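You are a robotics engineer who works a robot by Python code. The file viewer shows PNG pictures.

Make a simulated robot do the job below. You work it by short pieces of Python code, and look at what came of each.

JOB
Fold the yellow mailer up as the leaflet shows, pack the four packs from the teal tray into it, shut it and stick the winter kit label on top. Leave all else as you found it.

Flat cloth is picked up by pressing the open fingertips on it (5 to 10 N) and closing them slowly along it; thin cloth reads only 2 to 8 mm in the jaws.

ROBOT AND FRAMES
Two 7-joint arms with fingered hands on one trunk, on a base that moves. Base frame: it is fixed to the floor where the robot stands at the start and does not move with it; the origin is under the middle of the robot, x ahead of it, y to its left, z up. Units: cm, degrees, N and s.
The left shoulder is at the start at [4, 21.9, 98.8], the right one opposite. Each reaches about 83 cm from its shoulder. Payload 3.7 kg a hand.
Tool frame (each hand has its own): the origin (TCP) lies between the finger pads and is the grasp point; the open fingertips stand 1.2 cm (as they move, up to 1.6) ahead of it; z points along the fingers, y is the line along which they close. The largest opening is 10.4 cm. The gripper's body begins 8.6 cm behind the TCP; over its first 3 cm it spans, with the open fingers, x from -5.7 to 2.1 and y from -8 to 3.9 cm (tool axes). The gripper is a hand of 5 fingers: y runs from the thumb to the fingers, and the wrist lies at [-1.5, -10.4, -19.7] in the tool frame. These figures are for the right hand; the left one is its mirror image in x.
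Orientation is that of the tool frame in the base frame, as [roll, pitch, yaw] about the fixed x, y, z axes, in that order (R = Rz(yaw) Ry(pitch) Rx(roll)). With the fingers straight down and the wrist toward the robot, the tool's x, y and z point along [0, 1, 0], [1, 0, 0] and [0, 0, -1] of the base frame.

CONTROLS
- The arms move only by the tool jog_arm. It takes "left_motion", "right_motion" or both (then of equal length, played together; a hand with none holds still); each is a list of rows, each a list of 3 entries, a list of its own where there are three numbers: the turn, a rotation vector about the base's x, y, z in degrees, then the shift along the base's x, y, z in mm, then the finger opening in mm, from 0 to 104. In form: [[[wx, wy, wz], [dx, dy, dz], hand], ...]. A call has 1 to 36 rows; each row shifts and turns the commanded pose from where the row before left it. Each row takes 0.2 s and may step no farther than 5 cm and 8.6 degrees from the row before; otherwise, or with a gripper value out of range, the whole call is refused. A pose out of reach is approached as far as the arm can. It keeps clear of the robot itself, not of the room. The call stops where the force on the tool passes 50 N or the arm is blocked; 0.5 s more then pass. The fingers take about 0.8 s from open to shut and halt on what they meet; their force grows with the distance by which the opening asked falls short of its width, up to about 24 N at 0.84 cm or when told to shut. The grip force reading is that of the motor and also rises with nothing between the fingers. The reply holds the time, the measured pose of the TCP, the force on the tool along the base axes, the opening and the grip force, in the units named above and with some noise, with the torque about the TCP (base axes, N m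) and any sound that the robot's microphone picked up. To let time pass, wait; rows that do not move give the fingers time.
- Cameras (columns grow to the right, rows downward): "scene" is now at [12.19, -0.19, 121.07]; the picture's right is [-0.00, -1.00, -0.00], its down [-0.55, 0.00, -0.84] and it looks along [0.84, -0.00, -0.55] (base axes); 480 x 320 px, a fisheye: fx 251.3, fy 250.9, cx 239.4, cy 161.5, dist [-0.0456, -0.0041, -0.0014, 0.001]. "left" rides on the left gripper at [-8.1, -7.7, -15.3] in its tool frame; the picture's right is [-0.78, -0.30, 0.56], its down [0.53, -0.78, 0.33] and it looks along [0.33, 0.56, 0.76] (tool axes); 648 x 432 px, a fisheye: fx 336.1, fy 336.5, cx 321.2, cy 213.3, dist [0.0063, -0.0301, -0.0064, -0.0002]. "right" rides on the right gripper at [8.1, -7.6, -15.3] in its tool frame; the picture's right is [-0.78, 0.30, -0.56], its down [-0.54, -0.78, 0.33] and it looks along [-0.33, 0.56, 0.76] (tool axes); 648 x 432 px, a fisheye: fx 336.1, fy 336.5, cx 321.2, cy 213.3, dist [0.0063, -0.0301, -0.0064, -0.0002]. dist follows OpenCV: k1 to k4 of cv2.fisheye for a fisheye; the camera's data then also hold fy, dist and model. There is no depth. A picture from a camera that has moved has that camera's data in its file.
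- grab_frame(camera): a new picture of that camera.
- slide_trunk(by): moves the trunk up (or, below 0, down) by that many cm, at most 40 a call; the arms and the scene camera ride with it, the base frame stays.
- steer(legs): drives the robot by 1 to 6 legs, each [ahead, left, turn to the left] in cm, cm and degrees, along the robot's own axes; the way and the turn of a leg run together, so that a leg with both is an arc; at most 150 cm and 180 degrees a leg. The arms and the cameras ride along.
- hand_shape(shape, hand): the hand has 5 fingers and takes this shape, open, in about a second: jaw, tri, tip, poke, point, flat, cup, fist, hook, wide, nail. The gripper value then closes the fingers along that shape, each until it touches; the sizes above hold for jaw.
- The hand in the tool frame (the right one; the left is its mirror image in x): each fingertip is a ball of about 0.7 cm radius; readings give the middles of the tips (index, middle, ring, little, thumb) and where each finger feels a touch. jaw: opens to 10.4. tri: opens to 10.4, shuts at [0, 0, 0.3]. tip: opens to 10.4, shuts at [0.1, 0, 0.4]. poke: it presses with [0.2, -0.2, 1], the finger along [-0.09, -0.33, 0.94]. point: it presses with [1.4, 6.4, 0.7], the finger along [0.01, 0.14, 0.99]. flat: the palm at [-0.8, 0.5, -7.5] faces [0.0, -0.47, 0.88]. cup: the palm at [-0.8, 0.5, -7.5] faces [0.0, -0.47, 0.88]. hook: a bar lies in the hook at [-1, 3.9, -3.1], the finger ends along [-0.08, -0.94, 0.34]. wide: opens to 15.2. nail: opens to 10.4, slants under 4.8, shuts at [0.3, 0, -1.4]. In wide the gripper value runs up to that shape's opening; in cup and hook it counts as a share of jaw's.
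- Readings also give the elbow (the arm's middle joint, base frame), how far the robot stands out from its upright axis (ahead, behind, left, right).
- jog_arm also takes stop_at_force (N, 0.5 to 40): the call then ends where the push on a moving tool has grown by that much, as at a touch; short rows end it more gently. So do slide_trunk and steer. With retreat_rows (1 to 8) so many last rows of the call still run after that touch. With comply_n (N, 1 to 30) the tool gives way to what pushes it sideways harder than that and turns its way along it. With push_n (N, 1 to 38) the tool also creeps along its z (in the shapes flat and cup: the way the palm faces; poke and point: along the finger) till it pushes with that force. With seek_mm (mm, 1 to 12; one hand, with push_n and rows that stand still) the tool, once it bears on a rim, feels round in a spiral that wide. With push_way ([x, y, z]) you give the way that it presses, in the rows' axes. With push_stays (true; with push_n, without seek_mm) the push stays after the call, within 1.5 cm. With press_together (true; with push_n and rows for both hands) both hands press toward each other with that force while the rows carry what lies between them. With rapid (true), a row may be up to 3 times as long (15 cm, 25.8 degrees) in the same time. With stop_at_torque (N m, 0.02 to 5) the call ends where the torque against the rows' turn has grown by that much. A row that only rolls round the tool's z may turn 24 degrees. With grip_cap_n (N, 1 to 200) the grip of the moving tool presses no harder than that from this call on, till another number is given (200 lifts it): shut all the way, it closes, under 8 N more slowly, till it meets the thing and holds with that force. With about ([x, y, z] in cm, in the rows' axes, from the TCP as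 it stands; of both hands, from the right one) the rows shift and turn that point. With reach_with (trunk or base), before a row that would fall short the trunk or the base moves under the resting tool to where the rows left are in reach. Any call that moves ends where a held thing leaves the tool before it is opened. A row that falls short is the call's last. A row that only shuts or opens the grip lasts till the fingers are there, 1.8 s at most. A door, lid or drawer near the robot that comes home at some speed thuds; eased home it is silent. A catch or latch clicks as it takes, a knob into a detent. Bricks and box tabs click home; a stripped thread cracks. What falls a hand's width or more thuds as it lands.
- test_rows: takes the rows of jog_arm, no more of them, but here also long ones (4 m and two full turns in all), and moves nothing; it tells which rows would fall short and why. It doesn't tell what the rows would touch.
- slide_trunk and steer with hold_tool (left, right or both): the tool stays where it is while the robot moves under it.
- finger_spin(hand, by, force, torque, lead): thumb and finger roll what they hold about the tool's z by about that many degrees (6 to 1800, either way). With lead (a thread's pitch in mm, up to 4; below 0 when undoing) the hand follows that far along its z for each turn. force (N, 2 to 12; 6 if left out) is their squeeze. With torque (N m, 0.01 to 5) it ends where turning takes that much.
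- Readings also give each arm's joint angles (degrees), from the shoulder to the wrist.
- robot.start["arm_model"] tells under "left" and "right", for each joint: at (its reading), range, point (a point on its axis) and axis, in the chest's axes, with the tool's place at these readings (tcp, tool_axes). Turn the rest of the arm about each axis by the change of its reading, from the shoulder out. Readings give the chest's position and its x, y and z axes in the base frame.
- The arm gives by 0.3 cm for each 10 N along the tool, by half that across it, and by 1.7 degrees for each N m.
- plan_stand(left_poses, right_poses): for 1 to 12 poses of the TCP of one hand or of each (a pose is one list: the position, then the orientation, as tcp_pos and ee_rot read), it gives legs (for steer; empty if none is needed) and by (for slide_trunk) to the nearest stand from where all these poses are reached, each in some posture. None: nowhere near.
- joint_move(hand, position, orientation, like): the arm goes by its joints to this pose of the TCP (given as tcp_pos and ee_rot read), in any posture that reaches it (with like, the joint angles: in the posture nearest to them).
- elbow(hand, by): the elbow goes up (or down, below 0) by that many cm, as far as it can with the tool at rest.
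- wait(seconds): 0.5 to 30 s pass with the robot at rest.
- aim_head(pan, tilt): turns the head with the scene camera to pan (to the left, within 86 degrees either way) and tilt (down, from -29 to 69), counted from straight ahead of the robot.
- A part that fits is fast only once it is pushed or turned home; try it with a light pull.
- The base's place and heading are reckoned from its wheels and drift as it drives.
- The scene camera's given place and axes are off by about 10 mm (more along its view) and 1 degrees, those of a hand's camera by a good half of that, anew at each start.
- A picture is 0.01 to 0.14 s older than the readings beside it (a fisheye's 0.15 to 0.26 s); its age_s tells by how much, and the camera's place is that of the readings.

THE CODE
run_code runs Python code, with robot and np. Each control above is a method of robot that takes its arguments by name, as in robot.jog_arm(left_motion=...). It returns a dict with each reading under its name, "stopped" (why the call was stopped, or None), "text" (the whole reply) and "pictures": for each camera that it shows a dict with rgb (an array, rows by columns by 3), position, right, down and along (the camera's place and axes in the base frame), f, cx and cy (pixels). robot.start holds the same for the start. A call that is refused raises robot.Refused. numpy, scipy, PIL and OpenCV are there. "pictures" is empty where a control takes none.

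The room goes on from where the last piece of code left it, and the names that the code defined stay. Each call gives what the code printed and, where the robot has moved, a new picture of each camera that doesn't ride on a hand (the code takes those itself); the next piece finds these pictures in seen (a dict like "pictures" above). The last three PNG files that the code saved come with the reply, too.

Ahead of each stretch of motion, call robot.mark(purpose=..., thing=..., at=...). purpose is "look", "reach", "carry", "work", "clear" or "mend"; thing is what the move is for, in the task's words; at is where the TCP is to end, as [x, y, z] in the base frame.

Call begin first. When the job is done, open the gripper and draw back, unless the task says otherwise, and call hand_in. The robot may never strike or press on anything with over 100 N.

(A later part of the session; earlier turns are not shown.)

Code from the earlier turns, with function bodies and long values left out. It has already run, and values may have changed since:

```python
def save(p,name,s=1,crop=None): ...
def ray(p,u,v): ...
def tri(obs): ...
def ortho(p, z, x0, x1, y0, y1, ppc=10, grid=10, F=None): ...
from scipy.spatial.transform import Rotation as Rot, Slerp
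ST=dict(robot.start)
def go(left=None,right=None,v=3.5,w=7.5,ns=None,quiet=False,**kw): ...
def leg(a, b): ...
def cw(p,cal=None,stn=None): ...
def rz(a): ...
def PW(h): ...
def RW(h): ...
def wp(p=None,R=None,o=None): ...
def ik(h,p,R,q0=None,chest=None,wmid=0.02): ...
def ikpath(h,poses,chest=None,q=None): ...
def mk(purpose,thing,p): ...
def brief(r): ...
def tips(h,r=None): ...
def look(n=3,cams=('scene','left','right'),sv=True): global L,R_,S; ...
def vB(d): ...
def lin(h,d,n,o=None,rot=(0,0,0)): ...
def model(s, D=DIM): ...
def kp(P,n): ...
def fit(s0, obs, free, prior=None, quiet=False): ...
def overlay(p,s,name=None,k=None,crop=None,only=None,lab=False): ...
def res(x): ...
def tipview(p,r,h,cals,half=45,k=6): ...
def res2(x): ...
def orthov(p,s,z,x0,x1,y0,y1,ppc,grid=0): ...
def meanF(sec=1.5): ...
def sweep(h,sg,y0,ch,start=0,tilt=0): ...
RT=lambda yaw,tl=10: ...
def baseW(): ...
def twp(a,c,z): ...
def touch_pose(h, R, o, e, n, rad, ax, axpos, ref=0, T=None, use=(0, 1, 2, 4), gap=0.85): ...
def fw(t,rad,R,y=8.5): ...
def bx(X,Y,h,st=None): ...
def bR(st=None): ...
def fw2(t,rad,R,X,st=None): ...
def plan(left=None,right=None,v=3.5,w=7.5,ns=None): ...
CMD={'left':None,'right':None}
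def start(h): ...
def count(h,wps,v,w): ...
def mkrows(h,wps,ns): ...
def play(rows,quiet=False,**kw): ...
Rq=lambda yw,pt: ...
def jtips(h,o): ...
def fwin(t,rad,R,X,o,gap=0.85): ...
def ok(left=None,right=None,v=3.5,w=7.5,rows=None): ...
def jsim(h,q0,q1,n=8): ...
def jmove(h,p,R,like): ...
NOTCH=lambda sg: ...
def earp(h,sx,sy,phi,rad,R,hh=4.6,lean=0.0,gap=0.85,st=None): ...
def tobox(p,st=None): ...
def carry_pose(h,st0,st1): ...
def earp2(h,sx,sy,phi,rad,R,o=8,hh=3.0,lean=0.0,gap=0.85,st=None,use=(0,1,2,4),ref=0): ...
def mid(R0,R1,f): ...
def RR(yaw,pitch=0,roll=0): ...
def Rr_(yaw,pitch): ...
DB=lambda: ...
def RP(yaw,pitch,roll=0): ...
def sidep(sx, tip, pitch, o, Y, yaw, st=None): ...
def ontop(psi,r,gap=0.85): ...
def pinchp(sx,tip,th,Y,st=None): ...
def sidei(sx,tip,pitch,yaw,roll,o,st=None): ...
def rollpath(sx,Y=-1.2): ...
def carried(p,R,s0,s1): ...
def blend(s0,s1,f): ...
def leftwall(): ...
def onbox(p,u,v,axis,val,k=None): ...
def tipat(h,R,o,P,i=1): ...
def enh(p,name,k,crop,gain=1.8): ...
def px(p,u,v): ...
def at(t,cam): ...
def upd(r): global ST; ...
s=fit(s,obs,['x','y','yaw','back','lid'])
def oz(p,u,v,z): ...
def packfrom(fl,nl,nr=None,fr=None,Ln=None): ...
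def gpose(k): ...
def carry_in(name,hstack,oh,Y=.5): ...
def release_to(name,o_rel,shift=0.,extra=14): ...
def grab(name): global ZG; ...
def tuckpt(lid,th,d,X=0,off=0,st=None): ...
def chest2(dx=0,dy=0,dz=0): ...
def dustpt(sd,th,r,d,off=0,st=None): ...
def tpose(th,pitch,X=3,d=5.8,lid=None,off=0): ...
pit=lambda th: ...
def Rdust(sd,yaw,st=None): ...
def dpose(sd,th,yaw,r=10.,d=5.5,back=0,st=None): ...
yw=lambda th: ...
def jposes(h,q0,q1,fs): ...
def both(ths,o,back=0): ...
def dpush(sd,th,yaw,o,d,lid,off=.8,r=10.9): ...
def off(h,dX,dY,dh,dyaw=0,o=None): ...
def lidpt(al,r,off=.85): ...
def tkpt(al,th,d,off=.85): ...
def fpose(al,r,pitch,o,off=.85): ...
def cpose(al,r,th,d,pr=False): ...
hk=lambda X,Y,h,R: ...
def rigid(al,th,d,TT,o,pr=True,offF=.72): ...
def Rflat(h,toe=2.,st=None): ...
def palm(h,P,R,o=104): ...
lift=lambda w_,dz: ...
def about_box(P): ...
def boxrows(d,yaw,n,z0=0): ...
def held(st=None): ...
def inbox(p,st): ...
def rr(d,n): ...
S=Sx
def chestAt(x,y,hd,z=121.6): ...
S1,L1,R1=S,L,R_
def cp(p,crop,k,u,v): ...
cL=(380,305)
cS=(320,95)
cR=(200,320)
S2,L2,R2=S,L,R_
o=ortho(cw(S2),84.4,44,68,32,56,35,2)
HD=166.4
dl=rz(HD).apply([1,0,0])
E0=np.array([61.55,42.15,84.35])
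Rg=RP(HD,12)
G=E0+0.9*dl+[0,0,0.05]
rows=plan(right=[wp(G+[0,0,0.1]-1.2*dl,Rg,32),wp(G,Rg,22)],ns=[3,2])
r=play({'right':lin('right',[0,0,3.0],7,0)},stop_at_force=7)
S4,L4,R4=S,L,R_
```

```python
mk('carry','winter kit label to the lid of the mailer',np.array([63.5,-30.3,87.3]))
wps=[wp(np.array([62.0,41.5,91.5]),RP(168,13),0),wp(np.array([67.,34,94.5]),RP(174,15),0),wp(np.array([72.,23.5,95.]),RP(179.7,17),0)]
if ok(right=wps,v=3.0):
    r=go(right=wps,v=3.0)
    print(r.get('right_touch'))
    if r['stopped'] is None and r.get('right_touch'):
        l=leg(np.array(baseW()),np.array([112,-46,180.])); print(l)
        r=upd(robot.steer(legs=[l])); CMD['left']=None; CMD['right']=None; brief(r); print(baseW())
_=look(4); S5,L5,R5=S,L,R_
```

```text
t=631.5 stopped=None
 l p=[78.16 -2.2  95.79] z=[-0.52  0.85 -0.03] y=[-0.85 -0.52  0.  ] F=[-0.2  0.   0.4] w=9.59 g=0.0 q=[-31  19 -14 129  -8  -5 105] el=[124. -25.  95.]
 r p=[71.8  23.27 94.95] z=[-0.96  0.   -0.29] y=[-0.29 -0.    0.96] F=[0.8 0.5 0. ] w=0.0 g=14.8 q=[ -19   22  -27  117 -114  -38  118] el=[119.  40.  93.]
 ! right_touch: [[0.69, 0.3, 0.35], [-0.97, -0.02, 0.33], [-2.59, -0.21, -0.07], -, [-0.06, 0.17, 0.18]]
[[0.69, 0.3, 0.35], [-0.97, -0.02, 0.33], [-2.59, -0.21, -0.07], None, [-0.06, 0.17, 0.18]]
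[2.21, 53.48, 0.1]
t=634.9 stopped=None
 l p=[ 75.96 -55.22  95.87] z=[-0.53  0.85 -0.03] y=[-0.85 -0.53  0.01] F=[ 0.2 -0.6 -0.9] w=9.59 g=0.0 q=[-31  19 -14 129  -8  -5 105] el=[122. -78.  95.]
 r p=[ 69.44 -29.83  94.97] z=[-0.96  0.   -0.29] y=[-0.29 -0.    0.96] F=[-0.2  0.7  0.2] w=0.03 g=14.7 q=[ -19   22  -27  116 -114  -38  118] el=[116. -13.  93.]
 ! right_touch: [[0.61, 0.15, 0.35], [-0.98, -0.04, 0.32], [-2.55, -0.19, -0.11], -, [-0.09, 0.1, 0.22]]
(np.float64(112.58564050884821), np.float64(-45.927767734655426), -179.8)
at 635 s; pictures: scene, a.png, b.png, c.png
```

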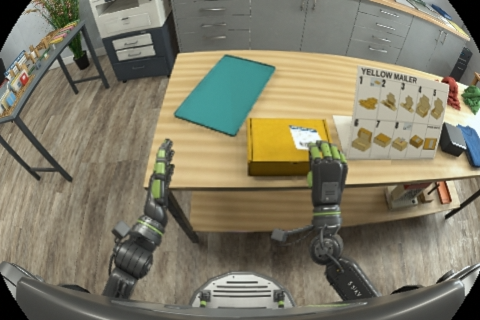

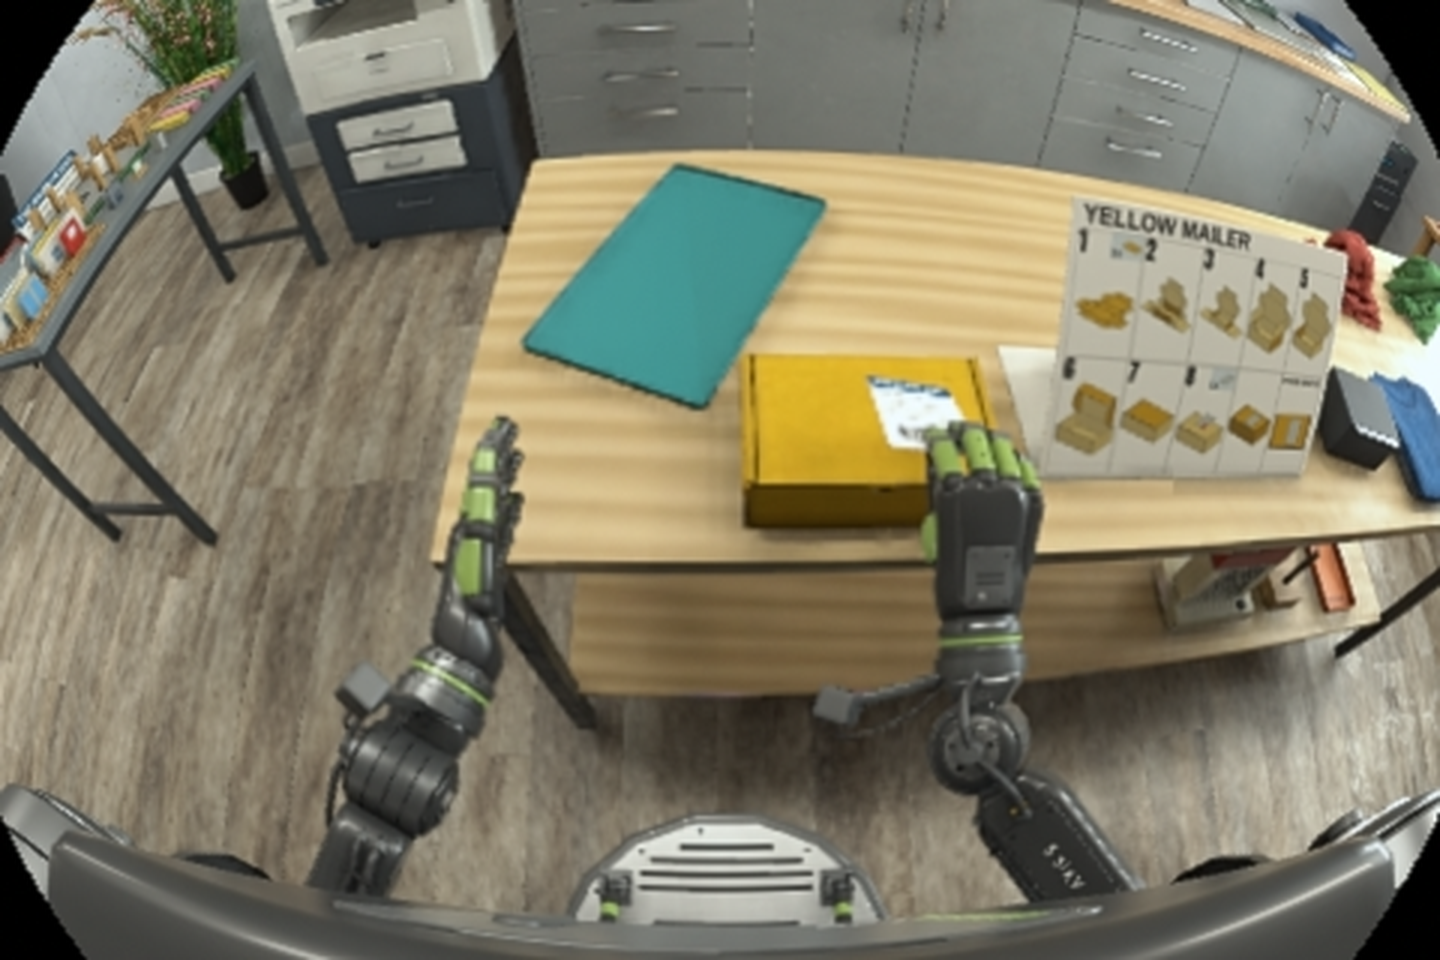

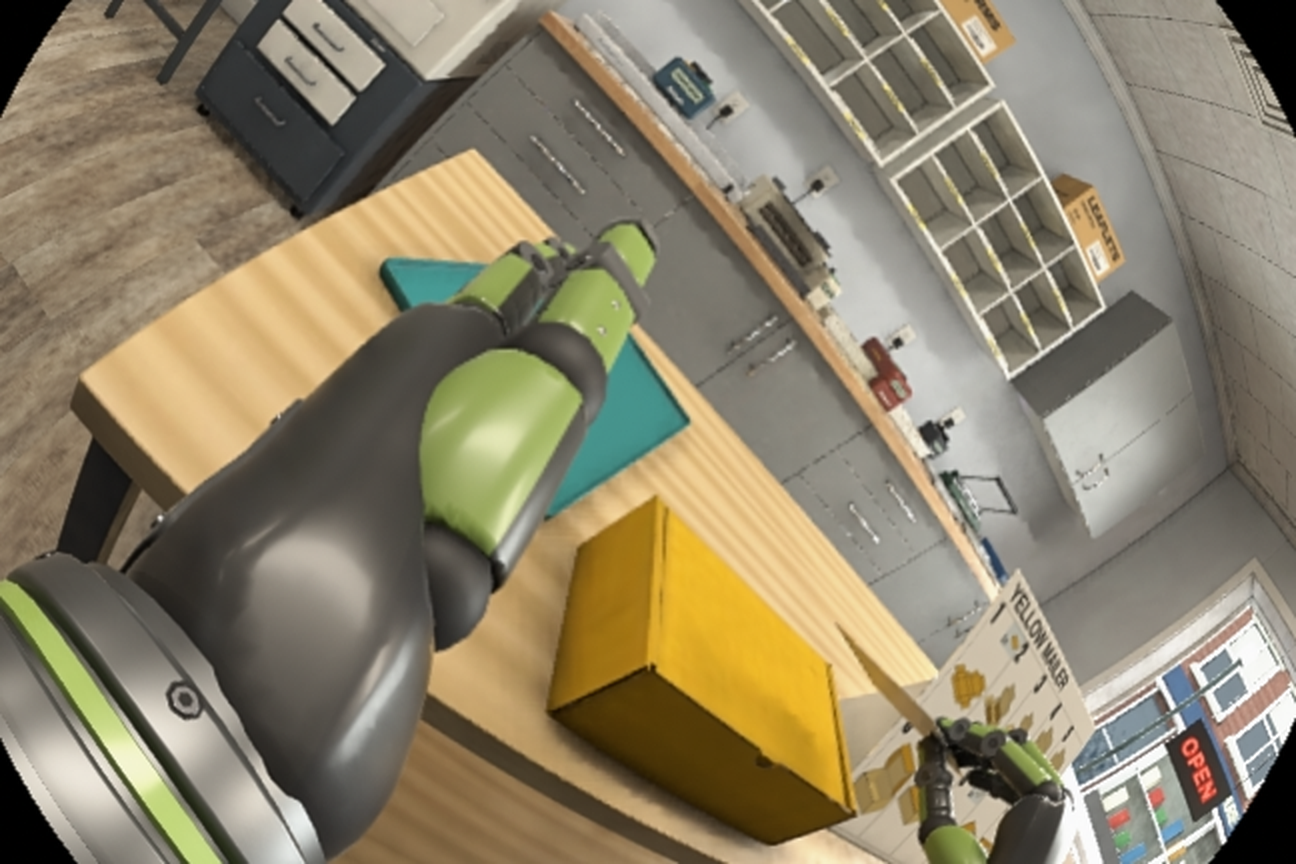

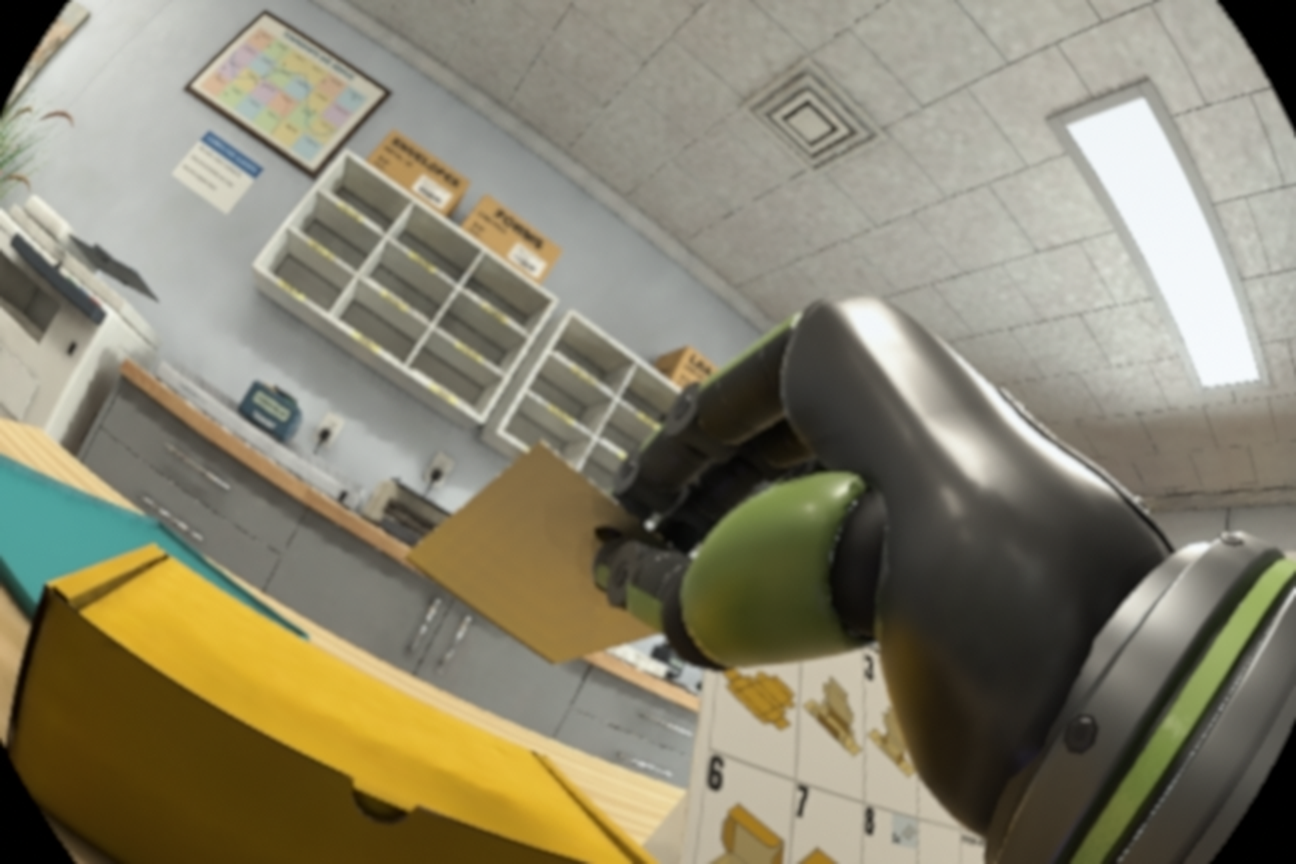

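```python
enh(S5,'a.png',12,(240,110,350,185),1.0)
enh(L5,'b.png',6,(265,235,495,432),1.2)
enh(R5,'c.png',4,(0,200,360,432),1.3)
```

```text
at 635 s; pictures: a.png, b.png, c.png
```

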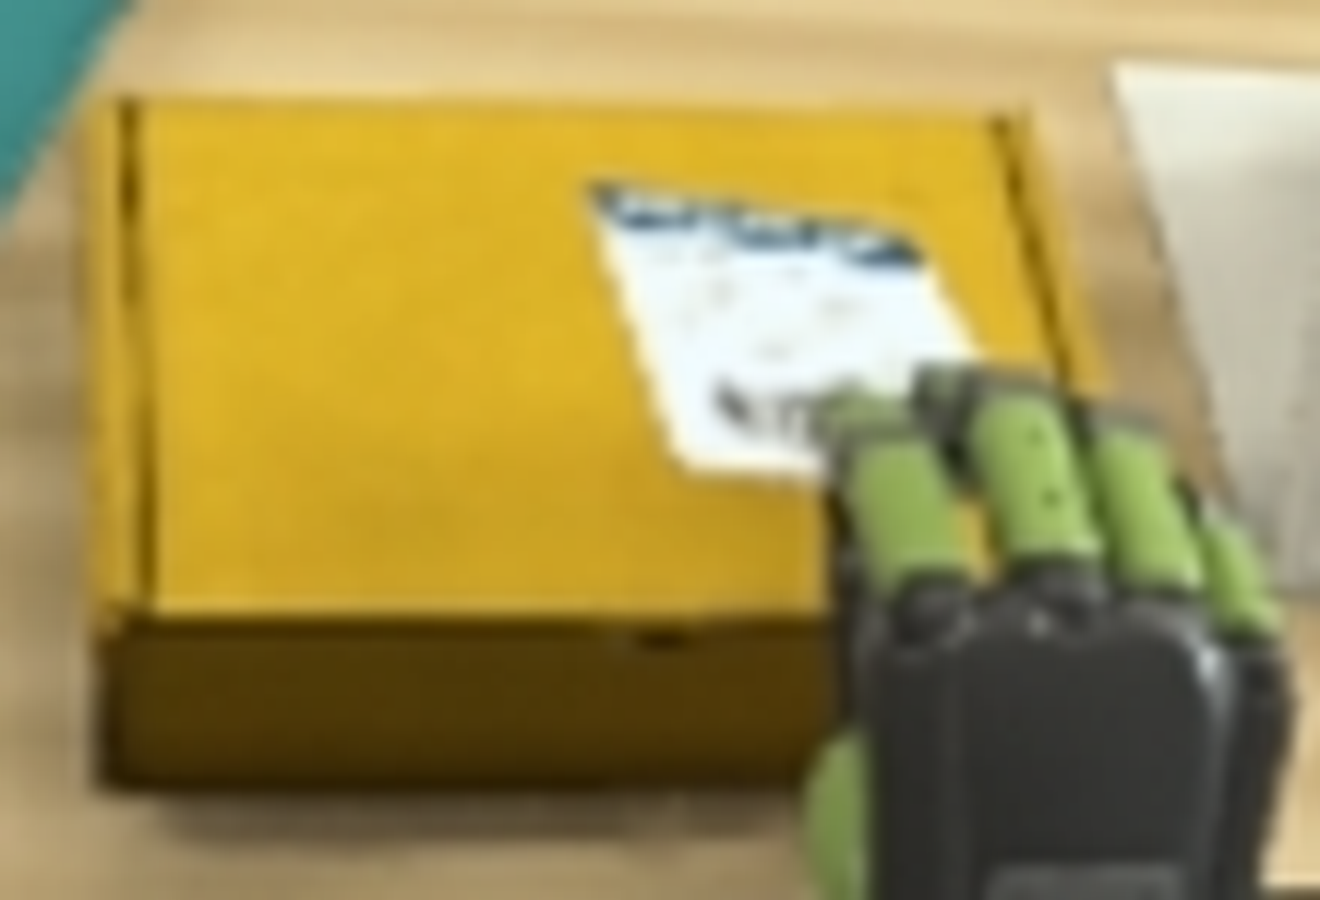

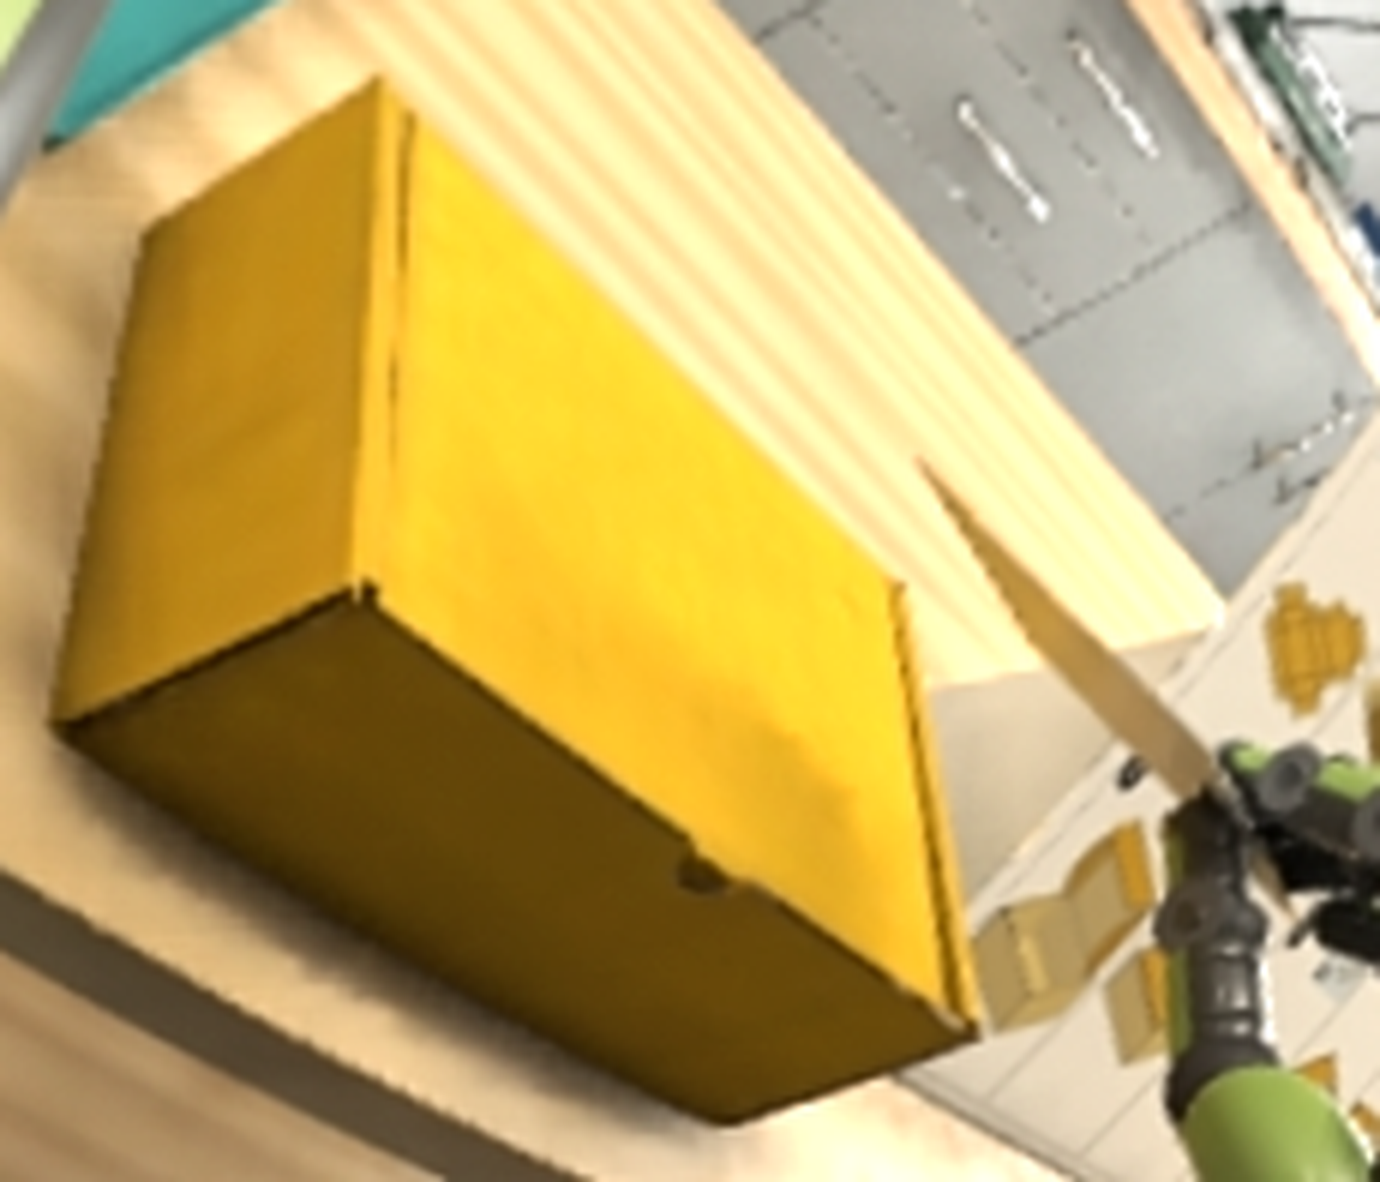

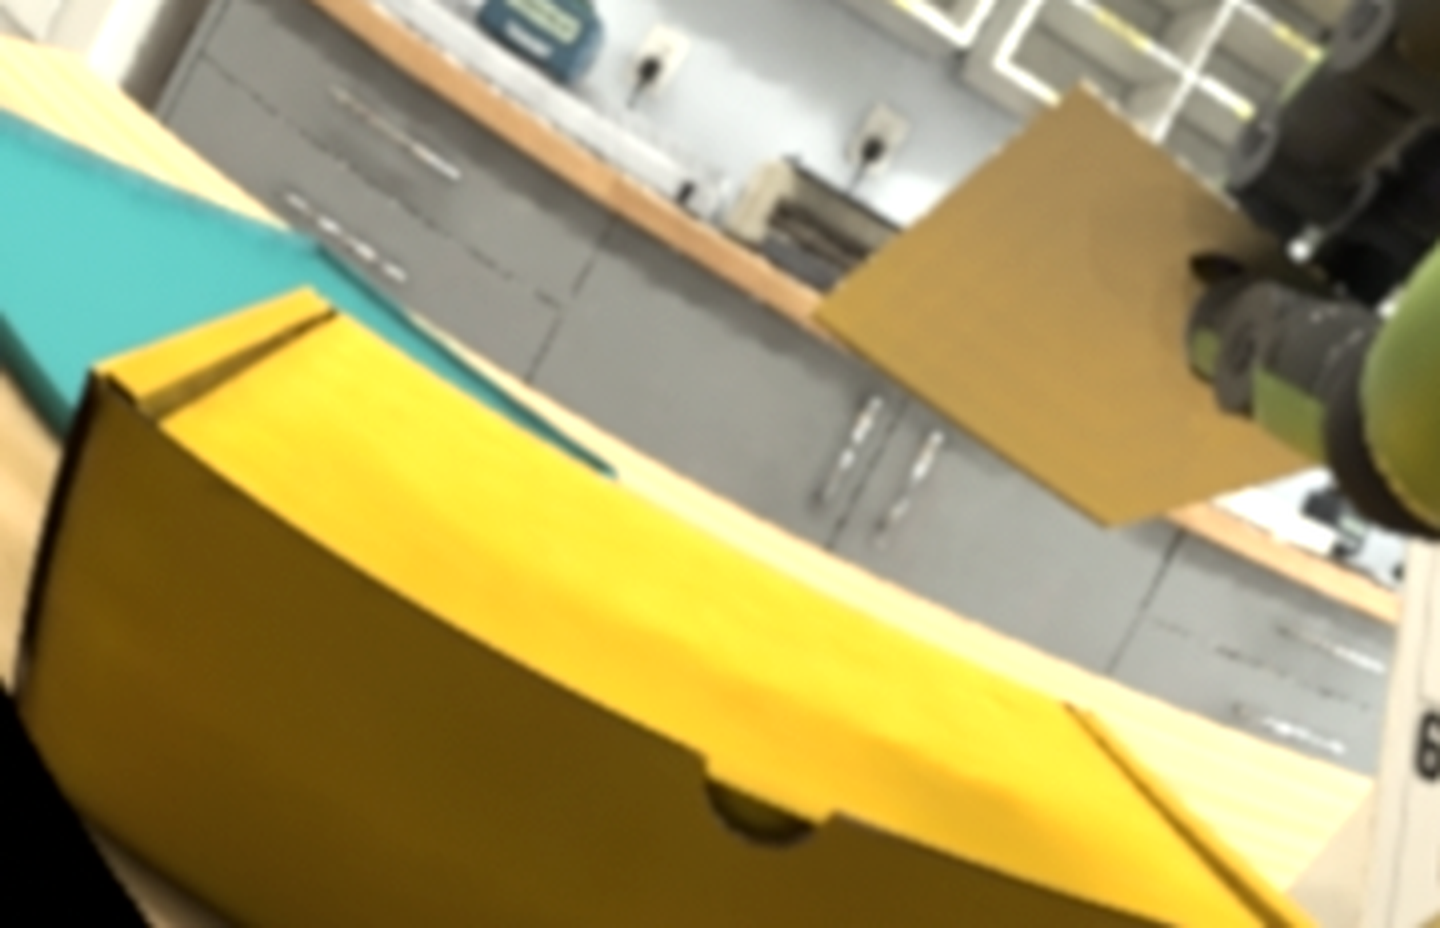

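```python
def up(crop,k,u,v,kk): # crop px -> standard px
    return ((crop[0]+(u+.5)/k)*kk-.5,(crop[1]+(v+.5)/k)*kk-.5)
a_=(240,110);b_=(265,235);c_=(0,200)
obs=[(S5,('soL',2),*up(a_,12,85,98,3)),(S5,('soR',2),*up(a_,12,1030,112,3)),(S5,('soL',1),*up(a_,12,95,625,3)),(S5,('soL',0),*up(a_,12,97,788,3)),
(L5,('soL',2),*up(b_,6,378,77,2)),(L5,('soL',3),*up(b_,6,142,238,2)),(L5,('soL',0),*up(b_,6,52,720,2)),(L5,('soL',1),*up(b_,6,350,592,2)),(L5,('soR',1),*up(b_,6,980,1035,2)),(L5,('soR',0),*up(b_,6,730,1127,2)),(L5,('soR',2),*up(b_,6,903,583,2)),
(R5,('soL',1),*up(c_,4,93,370,2)),(R5,('soL',2),*up(c_,4,308,287,2)),(R5,('soR',2),*up(c_,4,1088,705,2)),(R5,NOTCH(-1),*up(c_,4,707,758,2)),(R5,NOTCH(1),*up(c_,4,835,813,2))]
for sel in ('scene','left','right',None):
    o=[x for x in obs if sel is None or x[0]['cam']==sel]
    t=fit(dict(s),o,['x','y','yaw']); print(sel,{k:round(float(t[k]),2) for k in ('x','y','yaw')})
t=fit(dict(s),obs,['x','y','yaw','z']); print({k:round(float(t[k]),2) for k in ('x','y','yaw','z')})
print('NL',tri([cp(S5,a_,12,680,470),cp(R5,c_,4,1082,85)]))
print('FL',tri([cp(S5,a_,12,585,183),cp(R5,c_,4,812,315),cp(L5,b_,6,915,453)]))
print('FR',tri([cp(S5,a_,12,908,222),cp(R5,c_,4,1108,528),cp(L5,b_,6,1035,650)]))
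```

```text
{'x': 58.9, 'y': -31.7, 'yaw': 89.6}
res [0.6 0.6 0.4 0.8]
scene {'x': 58.9, 'y': -31.68, 'yaw': 89.63}
{'x': 58.5, 'y': -32.2, 'yaw': 90.5}
res [0.4 0.5 1.6 0.7 0.7 1.2 0.1]
left {'x': 58.51, 'y': -32.25, 'yaw': 90.49}
{'x': 59.2, 'y': -32.2, 'yaw': 90.8}
res [0.4 0.4 0.7 1.2 0.9]
right {'x': 59.21, 'y': -32.19, 'yaw': 90.78}
{'x': 58.6, 'y': -32.1, 'yaw': 90.6}
res [1.9 3.3 1.3 1.7 1.1 0.5 2.5 0.8 1.  1.2 0.5 1.2 0.9 1.1 2.  2.6]
None {'x': 58.62, 'y': -32.15, 'yaw': 90.61}
{'x': 58.5, 'y': -32.1, 'yaw': 90.5, 'z': 77.0}
res [1.6 3.3 1.2 1.5 1.1 0.5 2.3 0.3 0.2 1.6 0.6 1.5 1.2 0.5 1.4 2.1]
{'x': 58.49, 'y': -32.08, 'yaw': 90.51, 'z': 76.99}
NL (array([ 70.3 , -33.57,  96.01]), [array([-1.1, -0.2]), array([4.2, 2. ])])
FL (array([ 59.33, -33.49,  91.52]), [array([-1.1, -0.7]), array([1.7, 1.3]), array([0.2, 1.4])])
FR (array([ 59.61, -25.79,  90.49]), [array([-0.6, -0.1]), array([1.8, 0.9]), array([ 0. , -0.2])])
at 635 s; pictures: none, as the robot has not moved
```

```python
s.update(x=58.75,y=-32.1,yaw=90.3)
pT,RT=PW('right'),RW('right')
def totool(P): return RT.inv().apply(np.array(P)-pT)
for u,v in [(1205,790),(1165,830),(1157,925),(1168,1000),(1168,1085),(1185,1130),(1215,1180),(1225,745),(1320,752)]:
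    q,a,b=cp(L5,b_,6,u,v); d=ray(q,a,b); n=RT.apply([1,0,0]); t=((pT-q['position'])@n)/(d@n); print((u,v),totool(q['position']+t*d).round(2))
# label frame in tool
NL,FL,FR=np.array([70.3,-33.57,96.01]),np.array([59.33,-33.49,91.52]),np.array([59.61,-25.79,90.49])
ey=(FL-NL)/np.linalg.norm(FL-NL); ex=(FR-FL); ex-=ey*(ex@ey); ex/=np.linalg.norm(ex); ez=np.cross(ex,ey); print(ex,ey,ez)
LC=(NL+FR)/2; RL_=Rot.from_matrix(np.stack([ex,ey,ez],1))
LT=(totool(LC),RT.inv()*RL_); print(LT[0],LT[1].as_matrix().round(3))
print('TCP in label',RL_.inv().apply(pT-LC))
print(np.array(ST['right_fingertips']))
```

```text
(1205, 790) [0.   0.12 1.34]
(1165, 830) [-0.   -0.98  1.2 ]
(1157, 925) [ 0.   -2.14 -0.54]
(1168, 1000) [-0.   -2.75 -2.14]
(1168, 1085) [ 0.   -3.59 -3.74]
(1185, 1130) [-0.   -3.75 -4.8 ]
(1215, 1180) [-0.   -3.76 -6.12]
(1225, 745) [-0.    0.96  1.9 ]
(1320, 752) [-0.    2.32  0.19]
[ 0.05782052  0.99064407 -0.12361684] [-0.92545867  0.00674901 -0.37878846] [-0.37441025  0.13630402  0.91719037]
[-0.13434538 -0.34253553  4.79010644] [[-0.991 -0.004 -0.137]
 [-0.136 -0.093  0.986]
 [-0.017  0.996  0.092]]
TCP in label [-0.09720206 -4.80171263 -0.12085731]
[[ 0.64  0.66  0.29]
 [-1.13  0.47  0.31]
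 [-2.67  0.46 -0.03]
 [-4.34  0.5  -1.19]
 [ 0.06 -0.36  0.17]]
at 635 s; pictures: none, as the robot has not moved
```

```python
LID=85.05; LL=11.85
FE=bx(2.0,LL/2,0); FE[2]=LID   # far edge middle target
hd=s['yaw']+90; df=rz(hd).apply([1,0,0]); dr=rz(hd).apply([0,-1,0])
def Rlab(t): 
    ey=df*np.cos(np.radians(t))+np.array([0,0,-1])*np.sin(np.radians(t)); return Rot.from_matrix(np.stack([dr,ey,np.cross(dr,ey)],1))
TL=np.array([-0.1,-4.8-LL/2,-0.12])
def place(t,nat): return FE+Rlab(t).apply(TL), Rlab(nat)*LT[1].inv()
for t,nat in [(22,22),(13.5,27)]:
    p,R=place(t,nat); print(p.round(2),R.as_matrix().round(2).T)
ikpath('right',[place(22,22),place(13.5,27)])
FTL=np.array(ST['left_fingertips']); print(FTL)
def ltip(P,R,i): return np.array(P)-R.apply(FTL[i])
def onlab(X,d,t): return FE+Rlab(t).apply([X,-d,0.72])
pR,RR_=place(13.5,27)
rpts=pR+RR_.apply([[0.6,.7,.3],[1,2.3,-1],[1.2,3.5,-4],[1.5,3,-7],[8.1,-7.6,-15.3],[0,-3,-10],[-1.5,-10.4,-19.7]])
for yaw in (100,115,130,145):
  for phi in (30,):
    R=RP(yaw,62+phi); p=ltip(onlab(-0.8,3.3,13.5),R,0)
    print(yaw,phi); ikpath('left',[(p,R)])
    T=p+R.apply(FTL); hl=[(Rlab(13.5).inv().apply(x-FE)).round(1) for x in T]; print(' tips in label',hl)
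    lp=np.vstack([T,p+R.apply([[-8.1,-7.7,-15.3],[-3,1,-8],[-3,-3,-11]])])
    print(' mind',np.linalg.norm(lp[:,None]-rpts[None],axis=2).min(1).round(1))
```

```text
[ 62.8  -30.18  88.96] [[ 0.06 -0.99 -0.13]
 [-0.28 -0.14  0.95]
 [-0.96 -0.02 -0.29]]
[ 63.27 -30.18  87.44] [[ 0.07 -0.99 -0.12]
 [-0.36 -0.14  0.92]
 [-0.93 -0.02 -0.37]]
[ 62.8 -30.2  89. ] [   6.   34.  -51.   95. -104.  -54.  122.] err 0.00 elbow [104.  -7.  95.] wrist [ 85. -27.  85.]
[ 63.3 -30.2  87.4] [  9.  37. -57.  97. -95. -55. 118.] err 0.00 elbow [103.  -6.  96.] wrist [ 85. -27.  85.]
[[-1.17  9.7  -2.58]
 [ 1.15 10.55 -1.95]
 [ 3.25  9.73 -2.39]
 [ 5.52  7.56 -3.56]
 [-3.98  5.72 -4.68]]
100 30
[ 56.4 -40.8  84.3] [ 69.   6. -83.  48. -84.  53. 133.] err 0.00 elbow [ 79. -69. 110.] wrist [ 57. -51. 104.]
 tips in label [array([-0.8, -3.3,  0.7]), array([-0.4, -0.8,  0.6]), array([-1.5,  1. ,  1.6]), array([-4. ,  2.5,  3.2]), array([-4.2, -7.2,  2.1])]
 mind [ 7.1  9.6 11.4 13.6  4.9 16.5  9.  13. ]
115 30
[ 58.9 -40.3  84.3] [ 53.   8. -60.  67.  58. -61. -20.] err 0.00 elbow [ 83. -70. 104.] wrist [ 62. -50. 104.]
 tips in label [array([-0.8, -3.3,  0.7]), array([-1. , -0.8,  0.7]), array([-2.6,  0.7,  1.5]), array([-5.5,  1.5,  3. ]), array([-3.2, -7.9,  1.9])]
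 mind [ 7.1  9.6 11.2 13.   3.7 13.5  7.2 10.6]
130 30
[ 61.3 -39.2  84.3] [ 51.  10. -65.  78.  44. -61.   9.] err 0.00 elbow [ 83. -72. 103.] wrist [ 66. -48. 104.]
 tips in label [array([-0.8, -3.3,  0.7]), array([-1.6, -0.9,  0.6]), array([-3.6,  0.1,  1.3]), array([-6.7,  0.2,  2.6]), array([-2. , -8.3,  1.8])]
 mind [ 7.1  9.5 10.8 12.2  2.7 10.9  5.4  8.2]
145 30
[ 63.2 -37.5  84.3] [ 50.   8. -69.  84.  30. -67.  33.] err 0.00 elbow [ 84. -70. 102.] wrist [ 70. -44. 104.]
 tips in label [array([-0.8, -3.3,  0.7]), array([-2.2, -1.2,  0.5]), array([-4.4, -0.8,  1.1]), array([-7.5, -1.5,  2.2]), array([-0.8, -8.5,  1.8])]
 mind [ 7.1  9.3 10.3 11.3  2.3  9.3  3.2  5.6]
at 635 s; pictures: none, as the robot has not moved
```

```python
def hp(h,p,R):
    if h=='left': return np.vstack([p+R.apply(FTL),p+R.apply([[-8.1,-7.7,-15.3],[-3,1,-8],[-3,-3,-11],[1.5,-10.4,-19.7]])])
    return p+R.apply([[0.6,.7,.3],[1,2.3,-1],[1.2,3.5,-4],[1.5,3,-7],[8.1,-7.6,-15.3],[0,-3,-10],[-1.5,-10.4,-19.7]])
for yaw,phi in ((118,42),(125,42),(125,50)):
    R=RP(yaw,62+phi); p=ltip(onlab(-1.6,2.0,13.5),R,1)
    print(yaw,phi); ikpath('left',[(p,R)])
    T=p+R.apply(FTL); print(' tips in label',[(Rlab(13.5).inv().apply(x-FE)).round(1) for x in T])
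    print(' mind',np.linalg.norm(hp('left',p,R)[:,None]-rpts[None],axis=2).min(1).round(1))
Rt=RP(120,104); pt=ltip(onlab(-1.6,2.0,13.5),Rt,1)
hov=pt+[0.5,-2.5,3.5]
from scipy.spatial.transform import Slerp
sl=Slerp([0,1],Rot.concatenate([RW('left'),Rt])); p0=PW('left')
pa,Ra=place(22,22); pa=pa+[0,0,0.5]
q=None
for f in np.linspace(0,1,9):
    p=p0+(hov-p0)*f; R=sl(f); q,e,pts=ik('left',p,R,q)
    pr=PW('right')+(pa-PW('right'))*f
    H=hp('left',p,R); print(q.round(0),round(e,2),'minz',H[:,2].min().round(1),H[1].round(1),'d',np.linalg.norm(H[:,None]-hp('right',pr,Ra)[None],axis=2).min().round(1))
print(ok(left=[wp(hov,Rt,104)],right=[wp(pa,Ra,0)]))
```

```text
118 42
[ 60.6 -40.6  86.9] [ 61.   5. -67.  67.  59. -72.  -8.] err 0.00 elbow [ 80. -69. 107.] wrist [ 62. -46. 109.]
 tips in label [array([-1.1, -4.5,  1. ]), array([-1.6, -2. ,  0.7]), array([-3.2, -0.6,  1.7]), array([-5.9,  0.1,  3.6]), array([-2.8, -9.1,  2.9])]
 mind [ 5.9  8.4 10.1 12.   2.8 13.7  6.7 10.2 22.2]
125 42
[ 61.7 -39.8  86.9] [ 61.   6. -69.  71.  55. -72.   3.] err 0.00 elbow [ 80. -69. 107.] wrist [ 64. -45. 109.]
 tips in label [array([-0.8, -4.4,  1. ]), array([-1.6, -2. ,  0.7]), array([-3.4, -0.8,  1.6]), array([-6.2, -0.4,  3.4]), array([-2. , -9.2,  2.9])]
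 mind [ 6.   8.4  9.9 11.7  2.4 12.8  5.7  9.2 21.3]
125 50
[ 61.6 -39.7  88.4] [ 67.   0. -73.  62.  61. -78.   2.] err 0.00 elbow [ 79. -66. 110.] wrist [ 62. -42. 111.]
 tips in label [array([-0.7, -4.4,  1.1]), array([-1.6, -2. ,  0.7]), array([-3.3, -0.8,  1.7]), array([-5.9, -0.3,  3.8]), array([-1.5, -9. ,  3.5])]
 mind [ 6.   8.4  9.9 11.7  2.8 13.5  6.1  9.6 21.8]
[-32.  18. -14. 129.   3.  -5.  93.] 0.0 minz 90.5 [ 68.  -62.5  94.9] d 27.7
[-20.  30. -19. 128.  12. -12.  85.] 0.0 minz 91.5 [ 65.1 -59.5  95.8] d 27.5
[ -5.  41. -29. 125.  21. -18.  77.] 0.0 minz 92.5 [ 62.4 -56.   96.4] d 24.3
[ 14.  47. -42. 122.  35. -25.  65.] 0.0 minz 93.3 [ 60.2 -52.1  96.5] d 20.8
[ 30.  45. -51. 116.  50. -34.  48.] 0.0 minz 93.9 [ 58.4 -48.1  96.2] d 17.3
[ 42.  39. -57. 109.  58. -46.  33.] 0.0 minz 94.1 [ 57.  -44.1  95.3] d 13.8
[ 54.  32. -64. 100.  64. -55.  22.] 0.0 minz 93.6 [ 56.1 -40.4  93.9] d 10.5
[ 64.  23. -73.  89.  68. -62.  12.] 0.0 minz 92.0 [ 55.5 -37.   92. ] d 7.3
[ 72.  13. -81.  76.  71. -68.   1.] 0.0 minz 89.7 [ 55.1 -34.2  89.7] d 4.4
True
at 635 s; pictures: scene
```

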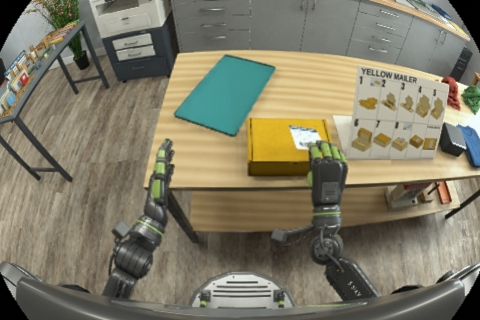

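```python
Rt=RP(108,62+31); pt=ltip(onlab(-1.7,1.4,13.5),Rt,1)
T=pt+Rt.apply(FTL); print(' tips in label',[(Rlab(13.5).inv().apply(x-FE)).round(1) for x in T])
print(' mind',np.linalg.norm(hp('left',pt,Rt)[:,None]-rpts[None],axis=2).min(1).round(1))
hov=pt+[0.5,-3.5,3.5]
pa,Ra=place(22,22); pa=pa+[0,0,0.7]
mk('carry','winter kit label to the lid of the mailer',place(13.5,27)[0])
if ok(left=[wp(hov,Rt,104),wp(pt,Rt,104)],right=[wp(pa,Ra,0),wp(*place(13.5,27),0)]):
    r=go(left=[wp(hov,Rt,104)],right=[wp(pa,Ra,0)],w=8)
    print(r.get('right_touch'),r.get('left_touch'),r['left_fingertips'])
_=look(4); S6,L6,R6=S,L,R_
```

```text
tips in label [array([-1.8, -3.9,  0.8]), array([-1.7, -1.4,  0.7]), array([-3.1,  0.2,  1.6]), array([-5.8,  1.4,  3.2]), array([-4.6, -8.2,  2.1])]
 mind [ 6.5  9.  10.9 13.   4.5 15.8  8.7 12.4 23.9]
t=639.4 stopped=None
 l p=[ 58.66 -44.91  88.08] z=[ 0.02 -0.05 -1.  ] y=[-0.31  0.95 -0.05] F=[0.7 0.2 0.3] w=9.59 g=0.0 q=[ 104    3 -147   72   -2   21  112] el=[ 77. -69. 128.]
 r p=[ 63.02 -30.02  89.86] z=[-0.95 -0.02 -0.3 ] y=[-0.29 -0.13  0.95] F=[-0.5  0.1  0.3] w=0.0 g=15.1 q=[  -5   25  -32   98 -119  -39  127] el=[109. -12.  93.]
 ! right_touch: [[0.6, 0.22, 0.27], [-1.04, -0.1, 0.27], [-2.58, -0.22, -0.03], -, [-0.05, 0.05, 0.3]]
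[[0.6, 0.22, 0.27], [-1.04, -0.1, 0.27], [-2.58, -0.22, -0.03], None, [-0.05, 0.05, 0.3]] None [[-1.12, 9.59, -2.43], [1.15, 10.55, -1.95], [3.25, 9.73, -2.39], [5.52, 7.56, -3.56], [-3.98, 5.72, -4.68]]
at 639 s; pictures: scene, a.png, b.png, c.png
```

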